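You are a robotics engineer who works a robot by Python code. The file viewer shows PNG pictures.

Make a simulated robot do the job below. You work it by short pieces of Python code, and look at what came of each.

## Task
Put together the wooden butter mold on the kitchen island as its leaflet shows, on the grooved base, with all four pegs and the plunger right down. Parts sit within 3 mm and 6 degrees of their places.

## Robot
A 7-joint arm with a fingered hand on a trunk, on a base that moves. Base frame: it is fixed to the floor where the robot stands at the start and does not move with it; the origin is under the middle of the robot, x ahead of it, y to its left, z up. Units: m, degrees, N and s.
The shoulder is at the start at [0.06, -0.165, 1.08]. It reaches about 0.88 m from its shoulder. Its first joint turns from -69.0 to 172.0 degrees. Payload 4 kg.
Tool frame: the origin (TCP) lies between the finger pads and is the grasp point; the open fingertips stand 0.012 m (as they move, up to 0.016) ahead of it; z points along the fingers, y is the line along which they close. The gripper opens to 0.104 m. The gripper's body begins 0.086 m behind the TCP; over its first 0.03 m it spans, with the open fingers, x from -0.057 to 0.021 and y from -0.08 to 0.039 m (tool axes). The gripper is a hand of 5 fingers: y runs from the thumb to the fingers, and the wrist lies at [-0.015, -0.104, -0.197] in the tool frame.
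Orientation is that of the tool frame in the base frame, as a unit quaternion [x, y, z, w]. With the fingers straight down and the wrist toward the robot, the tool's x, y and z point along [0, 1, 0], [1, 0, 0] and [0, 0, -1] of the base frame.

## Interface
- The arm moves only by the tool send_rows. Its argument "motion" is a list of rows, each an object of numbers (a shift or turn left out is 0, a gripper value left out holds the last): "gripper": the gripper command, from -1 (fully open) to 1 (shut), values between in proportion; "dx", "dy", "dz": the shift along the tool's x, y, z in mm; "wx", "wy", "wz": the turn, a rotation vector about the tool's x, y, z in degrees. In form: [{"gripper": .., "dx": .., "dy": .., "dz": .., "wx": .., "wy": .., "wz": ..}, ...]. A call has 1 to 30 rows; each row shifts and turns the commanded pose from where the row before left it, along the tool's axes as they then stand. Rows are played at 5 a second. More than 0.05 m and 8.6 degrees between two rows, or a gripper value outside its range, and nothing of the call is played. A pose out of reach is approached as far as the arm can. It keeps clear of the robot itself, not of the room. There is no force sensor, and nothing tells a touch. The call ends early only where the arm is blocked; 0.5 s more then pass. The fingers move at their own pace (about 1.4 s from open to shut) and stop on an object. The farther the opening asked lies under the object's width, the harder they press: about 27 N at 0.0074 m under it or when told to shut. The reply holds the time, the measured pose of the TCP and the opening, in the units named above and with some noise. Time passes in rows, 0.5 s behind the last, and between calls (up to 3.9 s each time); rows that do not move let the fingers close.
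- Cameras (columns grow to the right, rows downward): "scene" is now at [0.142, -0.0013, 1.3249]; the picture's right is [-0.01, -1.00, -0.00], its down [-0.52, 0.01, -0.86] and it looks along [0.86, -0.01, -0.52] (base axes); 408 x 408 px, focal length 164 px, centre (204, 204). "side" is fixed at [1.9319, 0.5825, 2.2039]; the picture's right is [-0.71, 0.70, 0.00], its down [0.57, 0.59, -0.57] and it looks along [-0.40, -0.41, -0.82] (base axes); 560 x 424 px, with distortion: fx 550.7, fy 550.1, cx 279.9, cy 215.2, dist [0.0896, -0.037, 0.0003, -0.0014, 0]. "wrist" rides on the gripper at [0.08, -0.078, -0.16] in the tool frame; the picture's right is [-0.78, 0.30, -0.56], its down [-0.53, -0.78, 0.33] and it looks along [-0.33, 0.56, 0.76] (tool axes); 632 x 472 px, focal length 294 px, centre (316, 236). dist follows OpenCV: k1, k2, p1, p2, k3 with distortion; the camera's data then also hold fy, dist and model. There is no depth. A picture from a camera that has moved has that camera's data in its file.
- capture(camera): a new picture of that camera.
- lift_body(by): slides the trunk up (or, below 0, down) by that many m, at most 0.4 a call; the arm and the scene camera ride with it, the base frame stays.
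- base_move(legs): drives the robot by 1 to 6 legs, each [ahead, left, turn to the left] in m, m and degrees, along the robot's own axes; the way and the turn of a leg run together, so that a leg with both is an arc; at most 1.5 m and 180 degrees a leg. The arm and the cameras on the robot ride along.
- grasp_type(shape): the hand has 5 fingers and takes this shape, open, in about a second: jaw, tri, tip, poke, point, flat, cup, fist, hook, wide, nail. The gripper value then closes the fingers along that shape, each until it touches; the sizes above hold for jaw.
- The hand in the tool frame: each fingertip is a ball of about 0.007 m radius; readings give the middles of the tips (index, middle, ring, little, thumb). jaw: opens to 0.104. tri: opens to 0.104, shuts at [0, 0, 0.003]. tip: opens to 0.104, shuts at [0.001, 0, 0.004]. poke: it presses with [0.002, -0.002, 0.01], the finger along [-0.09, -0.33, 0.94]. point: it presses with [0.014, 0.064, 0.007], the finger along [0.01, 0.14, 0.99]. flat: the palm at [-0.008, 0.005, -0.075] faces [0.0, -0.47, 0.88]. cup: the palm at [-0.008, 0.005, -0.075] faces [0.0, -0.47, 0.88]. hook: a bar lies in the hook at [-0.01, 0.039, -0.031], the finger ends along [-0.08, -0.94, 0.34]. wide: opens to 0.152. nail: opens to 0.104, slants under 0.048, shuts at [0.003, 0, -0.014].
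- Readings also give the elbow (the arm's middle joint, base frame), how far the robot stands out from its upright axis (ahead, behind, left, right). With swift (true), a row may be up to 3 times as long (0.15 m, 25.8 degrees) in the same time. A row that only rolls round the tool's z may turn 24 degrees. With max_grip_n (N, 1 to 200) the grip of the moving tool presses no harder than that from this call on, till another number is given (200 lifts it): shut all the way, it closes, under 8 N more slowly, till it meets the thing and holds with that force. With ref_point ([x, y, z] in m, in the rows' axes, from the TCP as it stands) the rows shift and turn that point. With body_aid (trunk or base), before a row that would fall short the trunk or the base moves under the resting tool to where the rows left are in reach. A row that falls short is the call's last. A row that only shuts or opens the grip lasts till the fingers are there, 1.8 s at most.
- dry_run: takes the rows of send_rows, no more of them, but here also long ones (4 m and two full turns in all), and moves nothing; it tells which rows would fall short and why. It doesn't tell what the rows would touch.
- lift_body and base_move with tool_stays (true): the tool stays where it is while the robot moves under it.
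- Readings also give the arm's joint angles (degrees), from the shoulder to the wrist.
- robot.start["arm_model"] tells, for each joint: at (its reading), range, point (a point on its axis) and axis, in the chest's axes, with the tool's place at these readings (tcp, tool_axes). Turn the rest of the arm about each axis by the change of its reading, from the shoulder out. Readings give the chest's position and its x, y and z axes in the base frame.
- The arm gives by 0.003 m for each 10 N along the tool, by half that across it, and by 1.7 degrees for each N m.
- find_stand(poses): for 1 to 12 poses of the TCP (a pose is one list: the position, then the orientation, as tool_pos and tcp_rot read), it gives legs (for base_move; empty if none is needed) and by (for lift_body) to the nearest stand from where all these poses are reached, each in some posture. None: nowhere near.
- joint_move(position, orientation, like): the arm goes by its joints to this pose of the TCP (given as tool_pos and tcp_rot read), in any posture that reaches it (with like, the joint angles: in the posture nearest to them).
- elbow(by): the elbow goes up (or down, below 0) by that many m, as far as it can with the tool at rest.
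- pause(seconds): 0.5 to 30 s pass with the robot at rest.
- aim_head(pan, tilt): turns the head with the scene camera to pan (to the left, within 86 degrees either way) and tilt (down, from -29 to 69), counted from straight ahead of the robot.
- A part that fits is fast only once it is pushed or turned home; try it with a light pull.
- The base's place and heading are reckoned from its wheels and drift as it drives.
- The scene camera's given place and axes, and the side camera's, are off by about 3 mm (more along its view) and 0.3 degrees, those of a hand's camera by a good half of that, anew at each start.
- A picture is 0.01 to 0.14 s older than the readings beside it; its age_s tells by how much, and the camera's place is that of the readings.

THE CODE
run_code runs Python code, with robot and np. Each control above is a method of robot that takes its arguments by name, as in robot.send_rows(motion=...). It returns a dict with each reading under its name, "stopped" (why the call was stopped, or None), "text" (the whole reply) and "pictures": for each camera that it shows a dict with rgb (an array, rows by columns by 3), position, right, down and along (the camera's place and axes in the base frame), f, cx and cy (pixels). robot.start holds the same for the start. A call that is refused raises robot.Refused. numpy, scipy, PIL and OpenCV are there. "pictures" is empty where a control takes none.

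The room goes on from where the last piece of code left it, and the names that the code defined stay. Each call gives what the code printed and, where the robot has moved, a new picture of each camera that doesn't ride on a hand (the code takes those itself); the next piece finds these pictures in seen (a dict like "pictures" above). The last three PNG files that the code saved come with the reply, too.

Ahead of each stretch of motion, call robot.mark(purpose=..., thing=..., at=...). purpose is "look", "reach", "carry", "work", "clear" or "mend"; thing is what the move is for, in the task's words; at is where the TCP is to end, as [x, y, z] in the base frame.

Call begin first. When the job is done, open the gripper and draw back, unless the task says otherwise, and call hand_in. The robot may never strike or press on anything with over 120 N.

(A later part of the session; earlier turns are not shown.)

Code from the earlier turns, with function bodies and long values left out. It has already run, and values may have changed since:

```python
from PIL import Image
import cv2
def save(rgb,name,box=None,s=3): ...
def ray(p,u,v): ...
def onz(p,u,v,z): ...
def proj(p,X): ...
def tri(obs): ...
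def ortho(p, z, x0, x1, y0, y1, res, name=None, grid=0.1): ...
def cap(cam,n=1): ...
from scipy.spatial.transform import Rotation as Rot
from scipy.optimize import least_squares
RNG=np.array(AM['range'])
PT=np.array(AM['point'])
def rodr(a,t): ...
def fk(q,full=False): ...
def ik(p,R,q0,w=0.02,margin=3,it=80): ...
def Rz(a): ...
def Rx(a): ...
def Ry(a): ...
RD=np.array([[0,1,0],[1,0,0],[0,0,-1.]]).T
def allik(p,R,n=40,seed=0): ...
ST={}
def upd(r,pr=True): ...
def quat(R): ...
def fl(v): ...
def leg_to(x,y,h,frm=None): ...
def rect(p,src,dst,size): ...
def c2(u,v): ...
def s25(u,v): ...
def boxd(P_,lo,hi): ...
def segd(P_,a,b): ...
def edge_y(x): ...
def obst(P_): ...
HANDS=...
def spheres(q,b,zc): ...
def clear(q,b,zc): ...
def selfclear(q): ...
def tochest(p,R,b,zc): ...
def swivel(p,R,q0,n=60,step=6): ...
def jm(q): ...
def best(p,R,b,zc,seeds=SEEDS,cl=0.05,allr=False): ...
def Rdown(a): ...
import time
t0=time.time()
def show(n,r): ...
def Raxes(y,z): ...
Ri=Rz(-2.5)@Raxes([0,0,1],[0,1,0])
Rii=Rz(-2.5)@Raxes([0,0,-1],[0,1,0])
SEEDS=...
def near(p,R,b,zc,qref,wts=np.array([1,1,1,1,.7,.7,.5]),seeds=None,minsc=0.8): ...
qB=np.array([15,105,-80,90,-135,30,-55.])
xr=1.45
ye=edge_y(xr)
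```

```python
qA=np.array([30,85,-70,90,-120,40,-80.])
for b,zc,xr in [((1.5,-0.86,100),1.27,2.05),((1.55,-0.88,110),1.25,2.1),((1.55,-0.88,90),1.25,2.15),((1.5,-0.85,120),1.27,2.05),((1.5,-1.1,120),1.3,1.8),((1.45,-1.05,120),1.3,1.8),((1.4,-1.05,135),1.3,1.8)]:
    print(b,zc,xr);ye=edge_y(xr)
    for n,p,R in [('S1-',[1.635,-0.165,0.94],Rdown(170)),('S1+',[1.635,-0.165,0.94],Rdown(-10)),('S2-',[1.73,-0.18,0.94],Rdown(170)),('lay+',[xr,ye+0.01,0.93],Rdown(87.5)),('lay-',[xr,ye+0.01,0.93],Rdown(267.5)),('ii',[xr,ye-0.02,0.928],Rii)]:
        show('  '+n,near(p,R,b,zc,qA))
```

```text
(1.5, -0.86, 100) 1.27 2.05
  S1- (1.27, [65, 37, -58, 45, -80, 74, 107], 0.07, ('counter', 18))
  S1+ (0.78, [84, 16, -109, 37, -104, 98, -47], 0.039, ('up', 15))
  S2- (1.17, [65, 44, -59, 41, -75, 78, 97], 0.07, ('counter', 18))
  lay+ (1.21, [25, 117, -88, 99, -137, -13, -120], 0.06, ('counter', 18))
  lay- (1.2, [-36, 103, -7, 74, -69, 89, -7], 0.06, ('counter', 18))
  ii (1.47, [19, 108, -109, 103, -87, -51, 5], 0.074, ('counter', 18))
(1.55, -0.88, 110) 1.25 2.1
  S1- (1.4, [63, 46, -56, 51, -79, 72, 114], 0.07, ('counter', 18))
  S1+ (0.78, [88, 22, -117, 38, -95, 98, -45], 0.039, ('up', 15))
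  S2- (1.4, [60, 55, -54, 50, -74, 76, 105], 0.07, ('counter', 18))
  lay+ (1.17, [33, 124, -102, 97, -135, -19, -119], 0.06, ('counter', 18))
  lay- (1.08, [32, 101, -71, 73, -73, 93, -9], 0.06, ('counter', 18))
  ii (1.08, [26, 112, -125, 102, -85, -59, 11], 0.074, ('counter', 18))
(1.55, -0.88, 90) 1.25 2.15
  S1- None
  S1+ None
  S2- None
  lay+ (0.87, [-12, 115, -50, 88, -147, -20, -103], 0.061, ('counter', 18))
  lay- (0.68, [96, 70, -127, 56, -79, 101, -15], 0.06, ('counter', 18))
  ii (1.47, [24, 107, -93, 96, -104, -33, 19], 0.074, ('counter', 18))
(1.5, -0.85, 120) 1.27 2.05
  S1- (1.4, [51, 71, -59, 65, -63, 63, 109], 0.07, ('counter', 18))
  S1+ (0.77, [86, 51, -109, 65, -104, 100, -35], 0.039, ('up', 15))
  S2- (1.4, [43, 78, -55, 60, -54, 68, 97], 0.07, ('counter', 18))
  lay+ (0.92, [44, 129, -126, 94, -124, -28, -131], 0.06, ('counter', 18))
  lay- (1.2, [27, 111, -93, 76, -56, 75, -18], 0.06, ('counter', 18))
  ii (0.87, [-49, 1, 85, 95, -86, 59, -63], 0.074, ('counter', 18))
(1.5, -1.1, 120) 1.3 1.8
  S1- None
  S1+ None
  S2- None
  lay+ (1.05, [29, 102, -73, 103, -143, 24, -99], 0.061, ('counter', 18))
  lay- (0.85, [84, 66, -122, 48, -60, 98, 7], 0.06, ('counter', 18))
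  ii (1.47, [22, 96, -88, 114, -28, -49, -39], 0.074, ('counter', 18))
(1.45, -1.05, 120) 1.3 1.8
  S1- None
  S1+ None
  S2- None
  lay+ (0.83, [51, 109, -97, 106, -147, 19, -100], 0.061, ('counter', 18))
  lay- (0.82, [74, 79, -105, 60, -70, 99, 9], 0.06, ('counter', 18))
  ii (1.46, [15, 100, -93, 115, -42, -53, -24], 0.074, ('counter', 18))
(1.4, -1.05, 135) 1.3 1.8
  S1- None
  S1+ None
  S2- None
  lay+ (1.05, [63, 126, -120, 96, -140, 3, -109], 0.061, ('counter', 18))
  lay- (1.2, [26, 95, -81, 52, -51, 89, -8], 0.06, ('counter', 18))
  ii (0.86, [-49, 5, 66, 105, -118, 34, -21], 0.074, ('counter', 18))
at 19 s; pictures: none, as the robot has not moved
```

```python
HANDS=np.array([[0.08,-0.078,-0.16,0.028],[0.045,-0.08,-0.17,0.015],[-0.015,-0.02,-0.09,0.04],[-0.015,-0.05,-0.125,0.042],[-0.015,-0.075,-0.16,0.045],[-0.017,0.04,-0.05,0.04]])
def arc_pose(frm,leg,t):
    a,l,th=leg;th=np.radians(th)*t
    V=np.eye(2) if abs(th)<1e-6 else np.array([[np.sin(th),-(1-np.cos(th))],[1-np.cos(th),np.sin(th)]])/th
    d=Rz(frm[2])[:2,:2]@V@np.array([a,l])*t
    return [frm[0]+d[0],frm[1]+d[1],frm[2]+np.degrees(th)]
def base_gap(b):
    c=np.array([[sx*0.19,sy*0.19] for sx in(1,-1) for sy in(1,-1)])@Rz(b[2])[:2,:2].T+b[:2]
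    return float((edge_y(c[:,0])+0.04-(c[:,1]+0.05)).min())
def check_drive(ws,q=None,zc=None,frm=None):
    frm=list(ST['robot x, y, heading']) if frm is None else frm;legs=[]
    q=np.array(ST['joint angles']) if q is None else q;zc=ST['chest position'][2] if zc is None else zc
    for w in ws:
        leg=leg_to(*w,frm=frm);legs.append(leg)
        ps=[arc_pose(frm,leg,t) for t in np.linspace(0,1,21)]
        cs=[clear(q,b,zc) for b in ps];i=int(np.argmin([c[0] for c in cs]))
        print('leg',np.round(leg,3),'min clear',np.round(cs[i][0],3),cs[i][1:],'at',i,'base gap',round(min(base_gap(b) for b in ps),3),'ymin',round(min(b[1] for b in ps),3))
        frm=list(w)
    return legs
for b,zc,xr in [((1.52,-0.80,100),1.33,2.05),((1.5,-0.81,105),1.33,2.05),((1.52,-0.82,105),1.33,2.1)]:
    print(b,zc,xr);ye=edge_y(xr)
    for n,p,R in [('S1+',[1.635,-0.165,0.94],Rdown(-10)),('S2+',[1.73,-0.18,0.94],Rdown(-10)),('E1-',[1.535,-0.175,0.94],Rdown(170)),('lay-',[xr,ye+0.01,0.93],Rdown(267.5)),('ii',[xr,ye-0.02,0.928],Rii)]:
        show('  '+n,near(p,R,b,zc,np.array([50,80,-90,70,-85,40,-10.])))
check_drive([(1.52,-0.81,105)]);check_drive([(1.40,-0.98,95),(1.52,-0.81,105)]);
```

```text
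(1.52, -0.8, 100) 1.33 2.05
  S1+ (0.6, [74, 23, -97, 56, -116, 102, -34], 0.03, ('counter', 21))
  S2+ (0.6, [74, 37, -97, 67, -118, 100, -36], 0.03, ('counter', 21))
  E1- (0.26, [65, 39, -80, 68, -76, 51, 126], 0.013, ('low', 21))
  lay- (0.54, [52, 94, -92, 84, -82, 87, 0], 0.027, ('counter', 21))
  ii (0.6, [25, 97, -127, 98, -82, -65, 0], 0.03, ('counter', 21))
(1.5, -0.81, 105) 1.33 2.05
  S1+ (0.6, [74, 32, -96, 59, -115, 101, -34], 0.03, ('counter', 21))
  S2+ (0.6, [73, 45, -96, 68, -118, 98, -37], 0.03, ('counter', 21))
  E1- (0.26, [64, 47, -81, 69, -71, 50, 122], 0.013, ('low', 21))
  lay- (0.54, [48, 97, -95, 78, -77, 83, -6], 0.027, ('counter', 21))
  ii (0.6, [20, 94, -131, 93, -78, -73, 7], 0.03, ('counter', 21))
(1.52, -0.82, 105) 1.33 2.1
  S1+ (0.6, [74, 27, -97, 54, -115, 101, -35], 0.03, ('counter', 21))
  S2+ (0.6, [73, 41, -96, 65, -117, 99, -38], 0.03, ('counter', 21))
  E1- (0.26, [65, 43, -81, 66, -72, 51, 123], 0.013, ('low', 21))
  lay- (0.54, [48, 94, -95, 70, -76, 85, -12], 0.027, ('counter', 21))
  ii (0.6, [19, 93, -130, 86, -79, -72, 12], 0.03, ('counter', 21))
leg [ 0.066 -0.678 14.3  ] min clear -0.009 ('up', 21) at 17 base gap 0.06 ymin -0.967
leg [-0.04  -0.539  4.3  ] min clear 0.117 ('up', 21) at 18 base gap 0.261 ymin -0.981
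leg [ 0.147 -0.148 10.   ] min clear 0.036 ('up', 21) at 17 base gap 0.06 ymin -0.98
at 19 s; pictures: none, as the robot has not moved
```

```python
legs=check_drive([(1.45,-0.98,93),(1.53,-0.82,100)])
robot.mark(purpose='reach',thing='first side board',at=[1.635,-0.165,0.94])
upd(robot.base_move(legs=legs))
W3=cap('wrist',4);C3=cap('scene',3);S3=cap('side',3)
save(W3['rgb'],'a.png',None,2.2)
```

```text
leg [-0.032 -0.59   2.3  ] min clear 0.117 ('up', 21) at 7 base gap 0.264 ymin -0.98
leg [ 0.15  -0.098  7.   ] min clear 0.091 ('up', 21) at 18 base gap 0.082 ymin -0.98
t 24.6 stop None pos [1.5531, -0.3231, 1.1598] rot [-0.091, 0.992, 0.087, -0.008] w 0.1034 q [73.0, 56.0, -69.3, 136.5, -137.7, 89.5, -106.2] base [1.5164, -0.8186, 100.2] chest [1.5225, -0.8134, 1.3282]
at 25 s; pictures: scene, side, a.png
```

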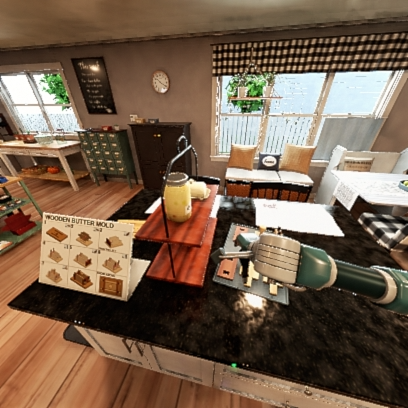

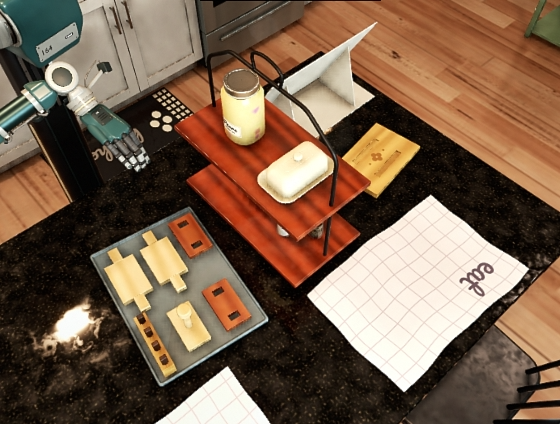

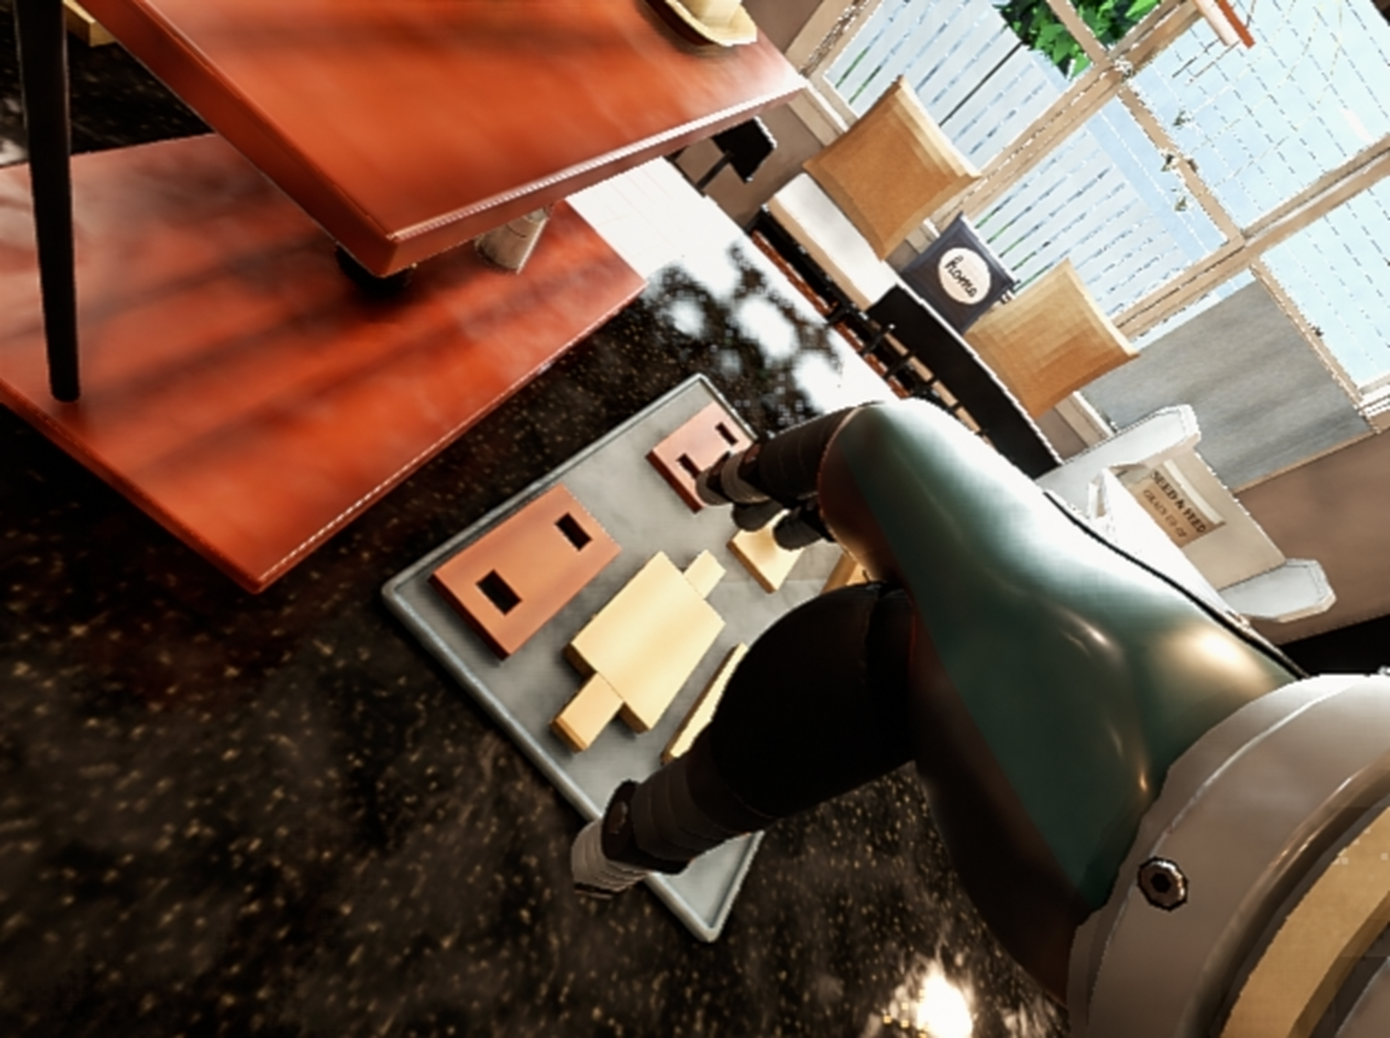

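```python
from scipy.spatial.transform import Slerp
def tool():
    return np.array(ST['tool_pos']),Rot.from_quat(ST['tcp_rot']).as_matrix()
def chestb():
    ax=np.array(ST['chest axes']);c=ST['chest position']
    return [c[0],c[1],float(np.degrees(np.arctan2(ax[0][1],ax[0][0])))],c[2]
def seg(p0,R0_,p1,R1,step=0.035,ang=7.5,n=None,via=None,ease=True):
    a=np.degrees(np.linalg.norm(Rot.from_matrix(R0_.T@R1).as_rotvec()))
    p0=np.array(p0,float);p1=np.array(p1,float)
    L=np.linalg.norm(p1-p0) if via is None else np.linalg.norm(np.array(via)-p0)+np.linalg.norm(p1-np.array(via))
    if n is None: n=max(1,int(np.ceil(max(L/step,a/ang))))
    if ease and n>=3:
        w=np.ones(n+1);w[0]=w[-1]=0.5;ts=np.cumsum(w)/w.sum()
    else: ts=np.arange(1,n+1)/n
    rv=Rot.from_matrix(R0_.T@R1).as_rotvec();out=[]
    for t in ts:
        p=p0+(p1-p0)*t if via is None else (1-t)**2*p0+2*t*(1-t)*np.array(via)+t*t*p1
        out.append((p,R0_@Rot.from_rotvec(rv*t).as_matrix()))
    return out
def rows_of(path,grip=None,start=None):
    p,R=tool() if start is None else start;rows=[]
    for i,(pn,Rn) in enumerate(path):
        d=R.T@(pn-p)*1000;w=np.degrees(Rot.from_matrix(R.T@Rn).as_rotvec())
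        row=dict(dx=float(d[0]),dy=float(d[1]),dz=float(d[2]),wx=float(w[0]),wy=float(w[1]),wz=float(w[2]))
        g=grip[i] if isinstance(grip,(list,np.ndarray)) else grip
        if g is not None: row['gripper']=float(g)
        rows.append(row);p,R=pn,Rn
    return rows
def track(path,q=None,b=None,zc=None,pr=True):
    if b is None: b,zc=chestb()
    q=np.array(ST['joint angles']) if q is None else q;qs=[];cs=[];es=[]
    for p,R in path:
        q,e=ik(*tochest(p,R,b,zc),q);qs.append(q);cs.append(clear(q,b,zc));es.append(e)
    i=int(np.argmin([c[0] for c in cs]))
    if pr: print('track n',len(path),'err',round(max(es),4),'clear',round(cs[i][0],3),cs[i][1:],'at',i,'jm',round(min(jm(q) for q in qs)),'qend',np.round(qs[-1]))
    return qs
def run(path,grip=None,dry=False,**kw):
    rows=rows_of(path,grip)
    if dry:
        r=robot.dry_run(motion=rows[:30]);print(r['text']);return r
    for i in range(0,len(rows),30):
        r=upd(robot.send_rows(motion=rows[i:i+30],**kw))
        if r['stopped']: print(r['text']);break
    p,R=tool();print('  err mm',np.round((p-path[-1][0])*1000,1),'deg',np.round(np.degrees(Rot.from_matrix(R@path[-1][1].T).as_rotvec()),2),'elbow',ST['elbow'])
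    return r
def gcmd(w,full=0.104): return float(np.clip(1-2*w/full,-1,1))
p,R=tool()
pa=seg(p,R,[1.66,-0.22,1.10],Rdown(45))
pb=seg(*pa[-1],[1.635,-0.165,1.02],Rdown(-10))
track(pa);track(pa+pb);run(pa+pb,dry=True);
```

```text
track n 9 err 0.0 clear 0.085 ('up', 16) at 4 jm 7 qend [  70.   49.  -69.  106. -138.  108.  -80.]
track n 18 err 0.0 clear 0.039 ('up', 15) at 17 jm 3 qend [  78.   25.  -89.   59. -119.  112.  -37.]
every row is in reach
fingertips at the last pose, as now bent (base frame): [[1.692, -0.171, 1.017], [1.69, -0.187, 1.016], [1.687, -0.204, 1.02], [1.683, -0.219, 1.039], [1.576, -0.156, 1.018]]
at 25 s; pictures: scene, side
```

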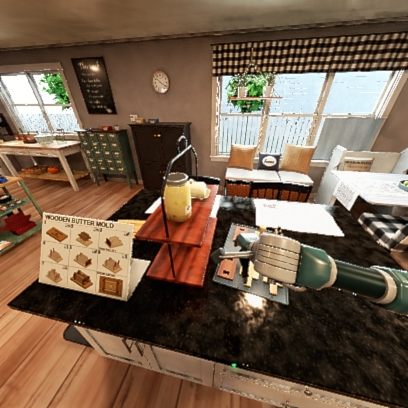

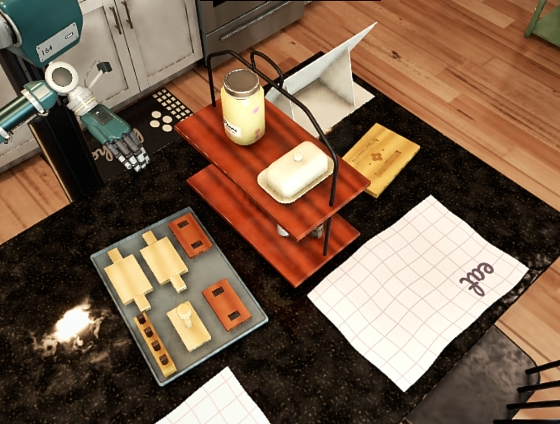

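```python
c=np.array([onz(W3,u/2.2,v/2.2,0.94) for u,v in [(662,550),(724,622),(650,729),(570,645)]]);print(c,c.mean(0))
run(pa)
W4=cap('wrist',4)
save(W4['rgb'],'a.png',None,2.2)
```

```text
[[ 1.5948 -0.0887  0.94  ]
 [ 1.6699 -0.1037  0.94  ]
 [ 1.6503 -0.2204  0.94  ]
 [ 1.5736 -0.2085  0.94  ]] [ 1.6221 -0.1553  0.94  ]
t 26.9 stop None pos [1.6596, -0.2194, 1.1004] rot [0.382, 0.924, -0.001, 0.0] w 0.1034 q [75.5, 50.0, -76.4, 106.3, -134.3, 105.9, -76.6] base [1.5165, -0.8182, 100.2] chest [1.5223, -0.813, 1.3283]
  err mm [-0.4  0.6  0.4] deg [-0.11  0.04  0.08] elbow [1.8747, -0.4592, 1.2739]
at 27 s; pictures: scene, side, a.png
```

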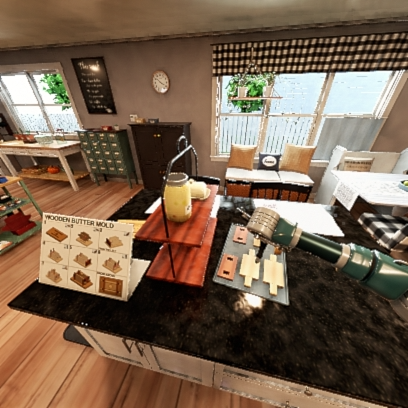

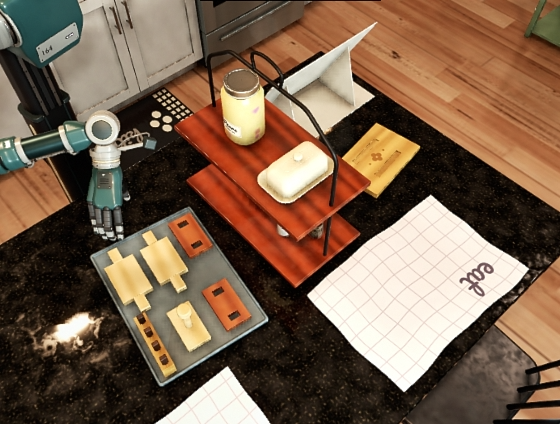

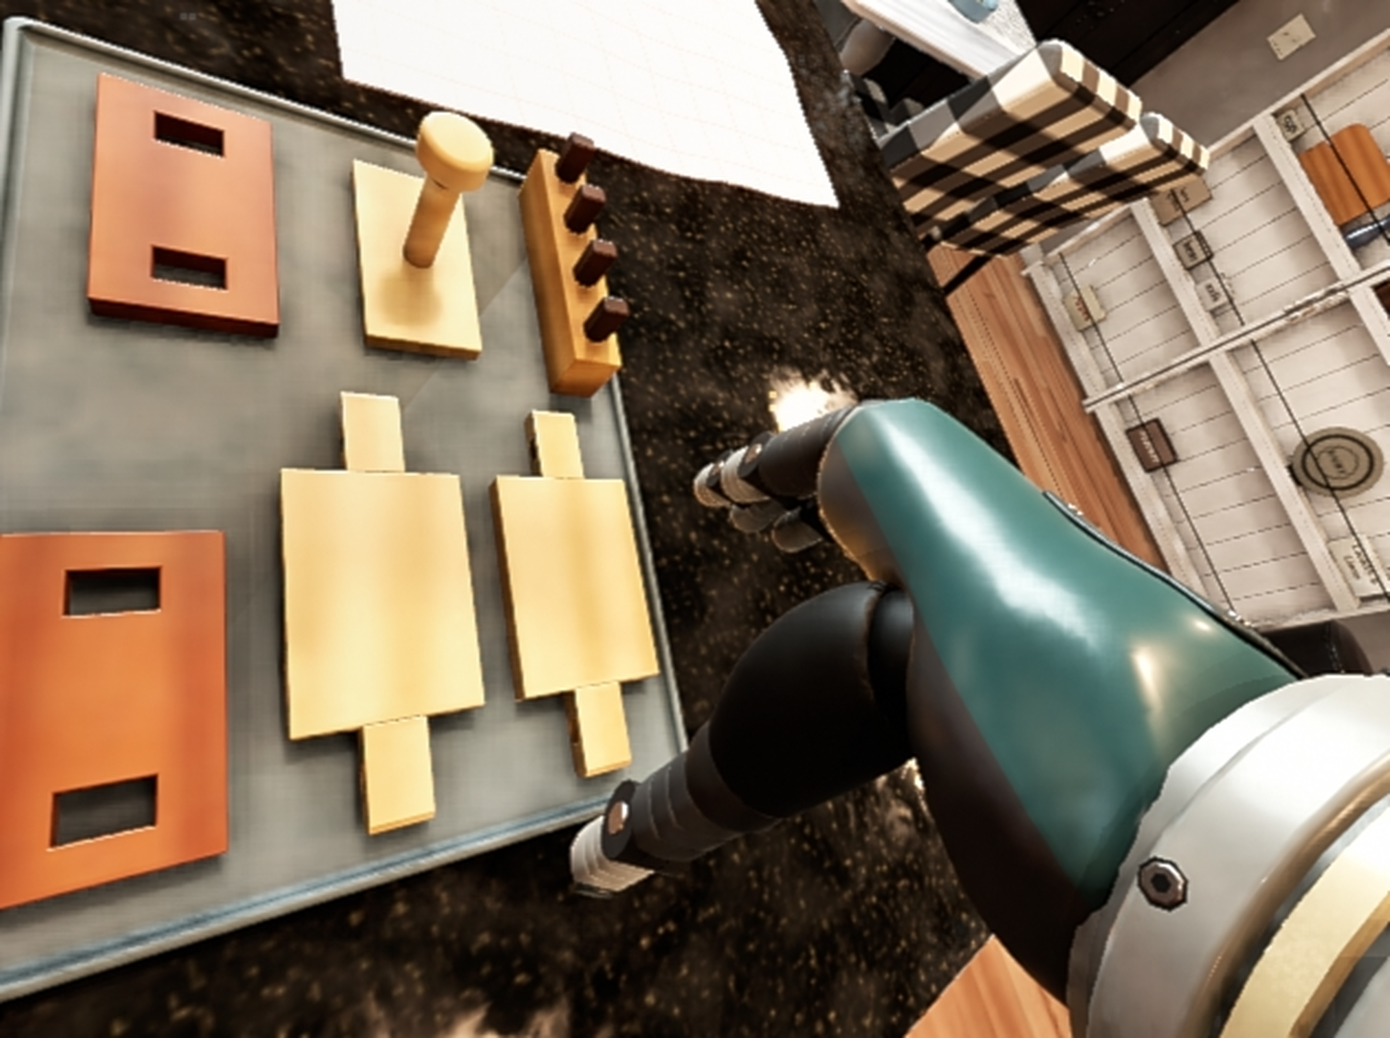

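```python
from scipy.ndimage import map_coordinates, gaussian_filter
D=dict(L=0.12,H=0.076,T=0.015,TL=0.04,t0=0.028,t1=0.054,h0=0.013,h1=0.023,hw=0.009,
       EL=0.125,EH=0.07,ET=0.012,MS=0.078,MW=0.018,m0=0.021,m1=0.049,
       BL=0.235,BW=0.16,BT=0.018,GS=0.078,GW=0.017,GL=0.122,GD=0.006,
       PL=0.116,PW=0.058,PT=0.01,KR=0.017,K0=0.066,K1=0.08,SR=0.007,
       RL=0.16,RW=0.03,RH=0.03,RP=0.04,
       ga=0.011,gb=0.014,gh=0.025,sa=0.008,sb=0.007,sl=0.03)
def prism(poly,ax,lo,hi):
    # poly: 2D points in the two other axes (in order); returns edges
    o=[i for i in range(3) if i!=ax];E=[]
    def P3(p,h):
        v=[0,0,0];v[o[0]]=p[0];v[o[1]]=p[1];v[ax]=h;return v
    for i in range(len(poly)):
        a,b=poly[i],poly[(i+1)%len(poly)]
        E+=[(P3(a,lo),P3(b,lo)),(P3(a,hi),P3(b,hi)),(P3(a,lo),P3(a,hi))]
    return E
def rc(x0,x1,y0,y1): return [(x0,y0),(x1,y0),(x1,y1),(x0,y1)]
def model(kind,d):
    if kind=='side':
        l=d['L']/2;e=l+d['TL'];t=d['T']/2
        E=prism([(-l,0),(l,0),(l,d['t0']),(e,d['t0']),(e,d['t1']),(l,d['t1']),(l,d['H']),(-l,d['H']),(-l,d['t1']),(-e,d['t1']),(-e,d['t0']),(-l,d['t0'])],1,-t,t)
        for s in(1,-1):
            E+=[x for x in prism(rc(s*(l+d['h0']),s*(l+d['h1']),-d['hw']/2,d['hw']/2),2,d['t0'],d['t1']) if x[0][2]==x[1][2]]
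        B=[([-l,-t,0],[l,t,d['H']]),([-e,-t,d['t0']],[e,t,d['t1']])]
    if kind=='end':
        l=d['EL']/2;t=d['ET']/2;a=d['MS']/2-d['MW']/2;b=a+d['MW']
        E=prism(rc(-l,l,0,d['EH']),1,-t,t)+prism(rc(a,b,d['m0'],d['m1']),1,-t,t)+prism(rc(-b,-a,d['m0'],d['m1']),1,-t,t)
        B=[([-l,-t,0],[l,t,d['m0']]),([-l,-t,d['m1']],[l,t,d['EH']]),([-a,-t,0],[a,t,d['EH']]),([b,-t,0],[l,t,d['EH']]),([-l,-t,0],[-b,t,d['EH']])]
    if kind=='base':
        l=d['BL']/2;w=d['BW']/2;a=d['GS']/2-d['GW']/2;b=a+d['GW'];g=d['GL']/2;h=-d['BT']
        E=prism(rc(-l,l,-w,w),2,h,0)+prism(rc(-g,g,a,b),2,-d['GD'],0)+prism(rc(-g,g,-b,-a),2,-d['GD'],0)
        B=[([-l,-w,h],[l,w,-d['GD']]),([-l,-a,h],[l,a,0]),([-l,b,h],[l,w,0]),([-l,-w,h],[l,-b,0]),([g,-w,h],[l,w,0]),([-l,-w,h],[-g,w,0])]
    if kind=='plunger':
        l=d['PL']/2;w=d['PW']/2;k=d['KR'];s=d['SR']
        E=prism(rc(-l,l,-w,w),2,0,d['PT'])
        B=[([-l,-w,0],[l,w,d['PT']]),([-k,-k,d['K0']],[k,k,d['K1']]),([-s,-s,0],[s,s,d['K0']])]
    if kind=='rack':
        l=d['RL']/2;w=d['RW']/2
        E=prism(rc(-l,l,-w,w),2,0,d['RH']);B=[([-l,-w,0],[l,w,d['RH']])]
    if kind=='peg':   # origin at the head's top
        a=d['ga']/2;b=d['gb']/2;c=d['sa']/2;e=d['sb']/2
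        E=prism(rc(-a,a,-b,b),2,-d['gh'],0)+[x for x in prism(rc(-c,c,-e,e),2,-d['gh']-d['sl'],-d['gh']) if min(x[0][2],x[1][2])<-d['gh']]
        B=[([-a,-b,-d['gh']],[a,b,0]),([-c,-e,-d['gh']-d['sl']],[c,e,0])]
    return np.array(E,float),np.array(B,float)
def Tm(R=np.eye(3),p=(0,0,0)):
    T=np.eye(4);T[:3,:3]=R;T[:3,3]=p;return T
def Tv(v): return Tm(Rot.from_rotvec(v[3:]).as_matrix(),v[:3])
def ap(T,X): return np.asarray(X)@T[:3,:3].T+T[:3,3]
inv=np.linalg.inv
def camT(p): return Tm(Rot.from_matrix(np.array([p['right'],p['down'],p['along']]).T).as_matrix(),p['position'])
def withT(p,T):
    q=dict(p);q['position']=T[:3,3];q['right'],q['down'],q['along']=T[:3,0],T[:3,1],T[:3,2];return q
def hidden(X,o,objs,d,eps=0.0003):
    hid=np.zeros(len(X),bool)
    for kind,T in objs:
        Ti=inv(T);Xo=ap(Ti,X);oo=ap(Ti,o);v=oo-Xo;v[np.abs(v)<1e-9]=1e-9
        for lo,hi in model(kind,d)[1]:
            t1=(lo+eps-Xo)/v;t2=(hi-eps-Xo)/v
            tn=np.minimum(t1,t2).max(1);tf=np.maximum(t1,t2).min(1)
            hid|=(tf>np.maximum(tn,0))&(tn<1)
    return hid
def samples(p,objs,d,which,mask=None,pitch=3.0):
    out=[];h,w=p['rgb'].shape[:2]
    for k in which:
        kind,T=objs[k];E=model(kind,d)[0]
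        for ei,(a,b) in enumerate(E):
            A_,B_=ap(T,a),ap(T,b)
            if min((A_-p['position'])@p['along'],(B_-p['position'])@p['along'])<0.03: continue
            uv=proj(p,[A_,B_]);Lp=np.linalg.norm(uv[1]-uv[0])
            if Lp<6 or Lp>3000: continue
            n=max(1,int((Lp-4)/pitch));ts=(2.5+(Lp-5)*(np.arange(n)+0.5)/n)/Lp
            X=A_+(B_-A_)*ts[:,None];u=proj(p,X)
            ok=(u[:,0]>5)&(u[:,0]<w-5)&(u[:,1]>5)&(u[:,1]<h-5)
            if mask is not None: ok[ok]&=~mask[u[ok,1].astype(int),u[ok,0].astype(int)]
            tg=(uv[1]-uv[0])/Lp
            for t,x,uu in zip(ts[ok],X[ok],u[ok]): out.append((k,ei,t,x,uu,tg))
    if not out: return out
    hid=hidden(np.array([s[3] for s in out]),p['position'],list(objs.values()),d)
    return [s for s,h_ in zip(out,hid) if not h_]
def find_edges(p,S_,r=3.0,thr=7,sep=2.2):
    if not S_: return []
    img=p['rgb'].astype(float);U=np.array([s[4] for s in S_]);TG=np.array([s[5] for s in S_]);N=np.stack([-TG[:,1],TG[:,0]],1)
    off=np.arange(-r-1.5,r+1.51,0.25);prof=0
    for a in(-1.5,-0.5,0.5,1.5):
        Q=U[:,None]+N[:,None]*off[None,:,None]+TG[:,None]*a-0.5
        prof=prof+np.stack([map_coordinates(img[...,c],[Q[...,1],Q[...,0]],order=1,mode='nearest') for c in range(3)],-1)/4
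    g=np.linalg.norm(prof[:,4:]-prof[:,:-4],axis=-1);og=off[2:-2];res=[]
    ids=np.array([hash((s[0],s[1])) for s in S_])
    for i,s in enumerate(S_):
        dv=U-U[i];dn=dv@N[i];dt=np.abs(dv@TG[i]);nb=(ids!=ids[i])&(dt<2.5)&(np.abs(TG@TG[i])>0.85)
        if (nb&(np.abs(dn)<sep)&(np.abs(dn)>0.3)).any(): continue
        lo=-r;hi=r
        m=nb&(dn>0.3)
        if m.any(): hi=min(hi,dn[m].min()*0.6)
        m=nb&(dn<-0.3)
        if m.any(): lo=max(lo,dn[m].max()*0.6)
        gi=g[i];pk=[j for j in range(2,len(og)-2) if gi[j]>=gi[j-1] and gi[j]>gi[j+1] and lo<=og[j]<=hi and gi[j]>thr]
        if not pk: continue
        j=max(pk,key=lambda j:gi[j]*np.exp(-0.5*(og[j]/(r*0.9))**2))
        sl=slice(max(0,j-3),j+4);wv=np.maximum(gi[sl]-0.5*gi[j],0);o=(og[sl]*wv).sum()/wv.sum()
        res.append((s[0],s[1],s[2],U[i]+N[i]*o,N[i],min(1,gi[j]/30)))
    return res
def fit(views,scene,x0,sig,rs=(6,4,2.5,2,2),pr=True,fs=0.35):
    # scene(x,i)->(camera,objs,dims,which,mask)
    x=np.array(x0,float);x0=x.copy();sig=np.array(sig,float)
    for r in rs:
        obs=[]
        for i in range(len(views)):
            p,objs,d,which,mask=scene(x,i);e=find_edges(p,samples(p,objs,d,which,mask),r);g={}
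            for k in which:
                ee=[a for a in e if a[0]==k]
                if ee: g[k]=tuple(np.array([a[j] for a in ee]) for j in range(1,6))
            obs.append(g)
        def res(z,split=False):
            xx=x0+z*sig;out=[];names=[]
            for i,g in enumerate(obs):
                p,objs,d,_,_=scene(xx,i)
                for k,(ei,t,u,n,w) in g.items():
                    E=model(objs[k][0],d)[0][ei];X=ap(objs[k][1],E[:,0]+(E[:,1]-E[:,0])*t[:,None])
                    out.append(((proj(p,X)-u)*n).sum(1)*w);names.append((i,k))
            if split: return names,out
            return np.concatenate(out+[z*0.6])
        s=least_squares(res,(x-x0)/sig,loss='soft_l1',f_scale=max(fs,r/6),max_nfev=15);x=x0+s.x*sig
    names,out=res(s.x,True)
    if pr: print('fit',[(n,len(o),round(float(np.median(np.abs(o))),2)) for n,o in zip(names,out)])
    try: fit.sd=np.sqrt(np.diag(inv(s.jac.T@s.jac)))*sig*0.6
    except: fit.sd=None
    return x
def overlay(p,objs,d,name,box=None,s=3,which=None,mask=None):
    h,w=p['rgb'].shape[:2];box=box or (0,0,w,h)
    im=np.array(Image.fromarray(p['rgb'].astype(np.uint8)).crop(box).resize((int((box[2]-box[0])*s),int((box[3]-box[1])*s)),Image.BICUBIC))
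    for sm in samples(p,objs,d,which or list(objs),mask,pitch=1.5):
        u=(sm[4]-box[:2])*s-0.5;cv2.circle(im,(int(u[0]*16),int(u[1]*16)),16,(0,90,255),-1,cv2.LINE_AA,4)
    if name: Image.fromarray(im).save(name)
    return im
def polymask(polys,sc=2.2,grow=3):
    m=np.zeros((472,632),np.uint8)
    for q in polys: cv2.fillPoly(m,[np.int32(np.array(q)/sc)],1)
    return cv2.dilate(m,np.ones((2*grow+1,2*grow+1),np.uint8))>0
MOPEN=polymask([[(690,480),(750,435),(870,398),(925,398),(1390,690),(1390,1038),(1060,1038),(915,770),(760,830),(650,880),(600,900),(570,850),(620,780),(700,735),(720,665),(790,600),(850,575),(780,555),(730,525)]])
# initial poses (flat on the tray)
def flat(x,y,yaw,zt,th,h):  # board centre, yaw of its up direction
    up=np.array([np.cos(yaw),np.sin(yaw),0]);n=np.array([0,0,1.]);R=np.array([np.cross(n,up),n,up]).T
    return Tm(R,np.array([x,y,zt+th/2])-up*h/2)
def quad(p,pts,z,sc=2.2):
    c=np.array([onz(p,u/sc,v/sc,z) for u,v in pts]);v=(c[1]-c[0])+(c[2]-c[3]);w=(c[3]-c[0])+(c[2]-c[1])
    print(c.mean(0),np.linalg.norm(v)/2,np.linalg.norm(w)/2,np.degrees(np.arctan2(v[1],v[0])),np.degrees(np.arctan2(w[1],w[0])));return c.mean(0)
for a,b in [((281,469),(662,550)),((459,474),(724,622)),((484,705),(650,729)),((291,740),(570,645)),((223,531),(620,547)),((228,850),(505,650))]:
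    print(tri([(W4,a[0]/2.2,a[1]/2.2),(W3,b[0]/2.2,b[1]/2.2)]))
quad(W4,[(281,469),(459,474),(484,705),(291,740)],0.938)
quad(W4,[(496,477),(624,479),(658,673),(523,699)],0.938)
quad(W4,[(100,73),(271,122),(279,324),(88,297)],0.936)
quad(W3,[(563,485),(620,547),(505,650),(433,573)],0.936)
quad(W4,[(354,161),(455,190),(481,350),(366,335)],0.934)
quad(W4,[(540,149),(582,162),(621,366),(575,360)],0.955)
```

```text
(array([ 1.5939, -0.09  ,  0.9415]), [array([0.7, 0.1]), array([-0.2, -0.2])])
(array([ 1.6714, -0.1018,  0.9381]), [array([-0.5,  0.1]), array([0.2, 0.2])])
(array([ 1.6507, -0.2195,  0.9385]), [array([ 0.3, -0. ]), array([-0.2, -0.1])])
(array([ 1.5738, -0.2061,  0.9363]), [array([ 0.8, -0.1]), array([-0.3, -0.3])])
(array([ 1.5666, -0.1131,  0.9373]), [array([-1.3, -0. ]), array([0.3, 0.5])])
(array([ 1.544 , -0.237 ,  0.9344]), [array([-3.2,  0.7]), array([1. , 1.2])])
[ 1.6224 -0.1539  0.938 ] 0.07894162314123825 0.11944899631646692 -9.782331957680151 -100.14678803130562
[ 1.7199 -0.1712  0.938 ] 0.08019748457720498 0.11908991474116748 -9.185969589676917 -100.5487082412278
[1.5859 0.0558 0.936 ] 0.06860498483751837 0.1258280077755221 -9.42464373990769 -100.00286169654075
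[ 1.5223 -0.1693  0.936 ] 0.06394629100333163 0.12755585626423213 -9.389187864686209 -101.03178028309893
[1.687  0.0354 0.934 ] 0.05880662733753968 0.1149123091693467 -9.499644807688528 -99.40517037544141
[1.7837 0.0308 0.955 ] 0.03139851696293019 0.1603935187171043 -7.989733184910437 -100.29178895784204
at 27 s; pictures: none, as the robot has not moved
```

```python
def up_T(x,y,yaw,z): return Tm(Rz(np.degrees(yaw)),[x,y,z])
def tray_objs(v,zt,d):
    return {'S1':('side',flat(*v['S1'],zt,d['T'],d['H'])),'S2':('side',flat(*v['S2'],zt,d['T'],d['H'])),
            'E1':('end',flat(*v['E1'],zt,d['ET'],d['EH'])),'E2':('end',flat(*v['E2'],zt,d['ET'],d['EH'])),
            'PL':('plunger',up_T(*v['PL'],zt)),'RK':('rack',up_T(*v['RK'],zt))}
y0=np.radians(-9.8);y1=y0+np.pi/2
V0=dict(S1=[1.6224,-0.1539,y0],S2=[1.7199,-0.1712,y0],E1=[1.5205,-0.169,y0],E2=[1.5859,0.0558,y0],PL=[1.687,0.0354,y1],RK=[1.7837,0.0308,y1])
DK=['L','H','T','TL','t0','t1','EL','EH','ET','MS','MW','m0','m1','PL','PW','PT','RL','RW','RH']
D.update(H=0.078,t0=0.029,t1=0.055)
def make_scene(views,masks,V0,DK,whichs=None,camsig=(0.0015,0.003)):
    names=list(V0);x0=np.r_[np.concatenate([V0[n] for n in names]),0.924,[D[k] for k in DK],np.zeros(6),np.zeros(6*len(views))]
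    sig=np.r_[np.tile([0.01,0.01,0.05],len(names)),0.01,np.full(len(DK),0.004),[camsig[0]]*3,[camsig[1]]*3,np.tile([0.0003]*3+[0.0008]*3,len(views))]
    n=3*len(names)
    def unpack(x):
        v={k:x[3*i:3*i+3] for i,k in enumerate(names)};d=dict(D);d.update(zip(DK,x[n+1:n+1+len(DK)]));return v,x[n],d,x[n+1+len(DK):n+7+len(DK)],x[n+7+len(DK):].reshape(-1,6)
    def scene(x,i):
        v,zt,d,cm,pv=unpack(x);p=withT(views[i],camT(views[i])@Tv(cm)@Tv(pv[i]))
        return p,tray_objs(v,zt,d),d,(whichs[i] if whichs else names),masks[i]
    return scene,x0,sig,unpack
views=[W3,W4]
scene,x0,sig,unpack=make_scene(views,[MOPEN,MOPEN],V0,DK)
t0=time.time();x=fit(views,scene,x0,sig,rs=(4,3,2,2));print(time.time()-t0)
v,zt,d,cm,pv=unpack(x);print(v,zt,{k:round(d[k]*1000,1) for k in DK},cm)
p,objs,d,_,m=scene(x,1);overlay(p,objs,d,'a.png',(0,20,320,430),3.4,mask=m);
```

```text
fit [((0, 'S1'), 72, 0.2), ((0, 'S2'), 13, 0.09), ((0, 'E1'), 109, 0.16), ((0, 'E2'), 37, 0.23), ((0, 'PL'), 20, 0.15), ((1, 'S1'), 118, 0.14), ((1, 'S2'), 164, 0.09), ((1, 'E1'), 246, 0.14), ((1, 'E2'), 207, 0.1), ((1, 'PL'), 58, 0.09), ((1, 'RK'), 114, 0.11)]
4.393361330032349
{'S1': array([ 1.6223, -0.1525, -0.1747]), 'S2': array([ 1.721 , -0.1702, -0.1759]), 'E1': array([ 1.5221, -0.1679, -0.1743]), 'E2': array([ 1.5851,  0.0598, -0.173 ]), 'PL': array([1.6901, 0.0397, 1.3963]), 'RK': array([1.7783, 0.027 , 1.396 ])} 0.9202493145528091 {'L': np.float64(120.8), 'H': np.float64(80.2), 'T': np.float64(15.0), 'TL': np.float64(43.6), 't0': np.float64(26.9), 't1': np.float64(53.4), 'EL': np.float64(128.3), 'EH': np.float64(68.9), 'ET': np.float64(13.4), 'MS': np.float64(80.2), 'MW': np.float64(17.7), 'm0': np.float64(18.4), 'm1': np.float64(48.3), 'PL': np.float64(118.5), 'PW': np.float64(60.0), 'PT': np.float64(10.5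), 'RL': np.float64(157.4), 'RW': np.float64(30.7), 'RH': np.float64(41.8)} [-0.0001  0.0001 -0.0002  0.0021 -0.0026  0.0019]
at 27 s; pictures: a.png
```

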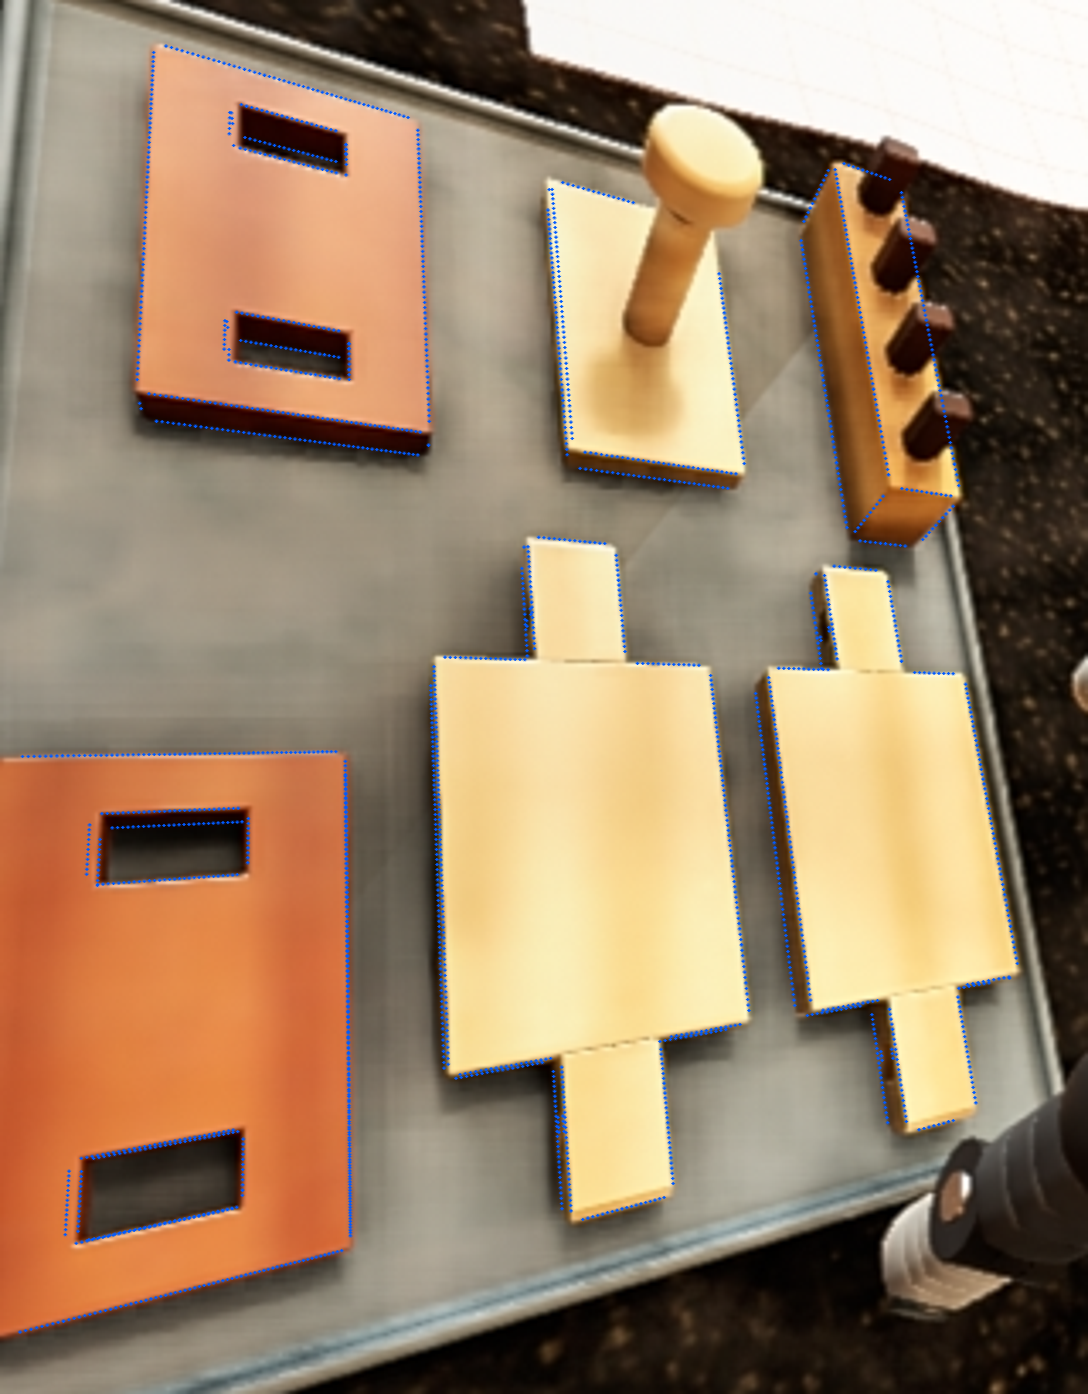

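```python
D.update({k:d[k] for k in DK});D['m0']=0.0205;V0=v
p,R=tool()
pb=seg(p,R,[1.6223,-0.1525,0.985],Rdown(-10),via=[1.65,-0.16,1.07])
track(pb)
run(pb,grip=gcmd(0.088))
print(ST['fingertips'])
W5=cap('wrist',4)
save(W5['rgb'],'a.png',None,2.2)
save(W4['rgb'],'b.png',(220,40,320,200),8)
```

```text
track n 9 err 0.0001 clear 0.022 ('up', 15) at 8 jm 3 qend [  72.   19.  -79.   50. -130.  111.  -42.]
t 29.1 stop None pos [1.6209, -0.1538, 0.9859] rot [0.766, 0.643, -0.001, -0.002] w 0.0871 q [75.5, 20.1, -88.4, 51.4, -121.6, 107.9, -39.2] base [1.5165, -0.8182, 100.2] chest [1.5206, -0.8113, 1.3313]
  err mm [-1.4 -1.3  0.9] deg [0.1  0.24 0.02] elbow [1.7113, -0.4037, 1.2506]
[[0.0062, 0.0516, 0.0036], [-0.0113, 0.0509, 0.0042], [-0.0274, 0.0511, -0.0003], [-0.0431, 0.0504, -0.0158], [-0.0002, -0.0519, 0.0036]]
at 29 s; pictures: scene, side, a.png, b.png
```

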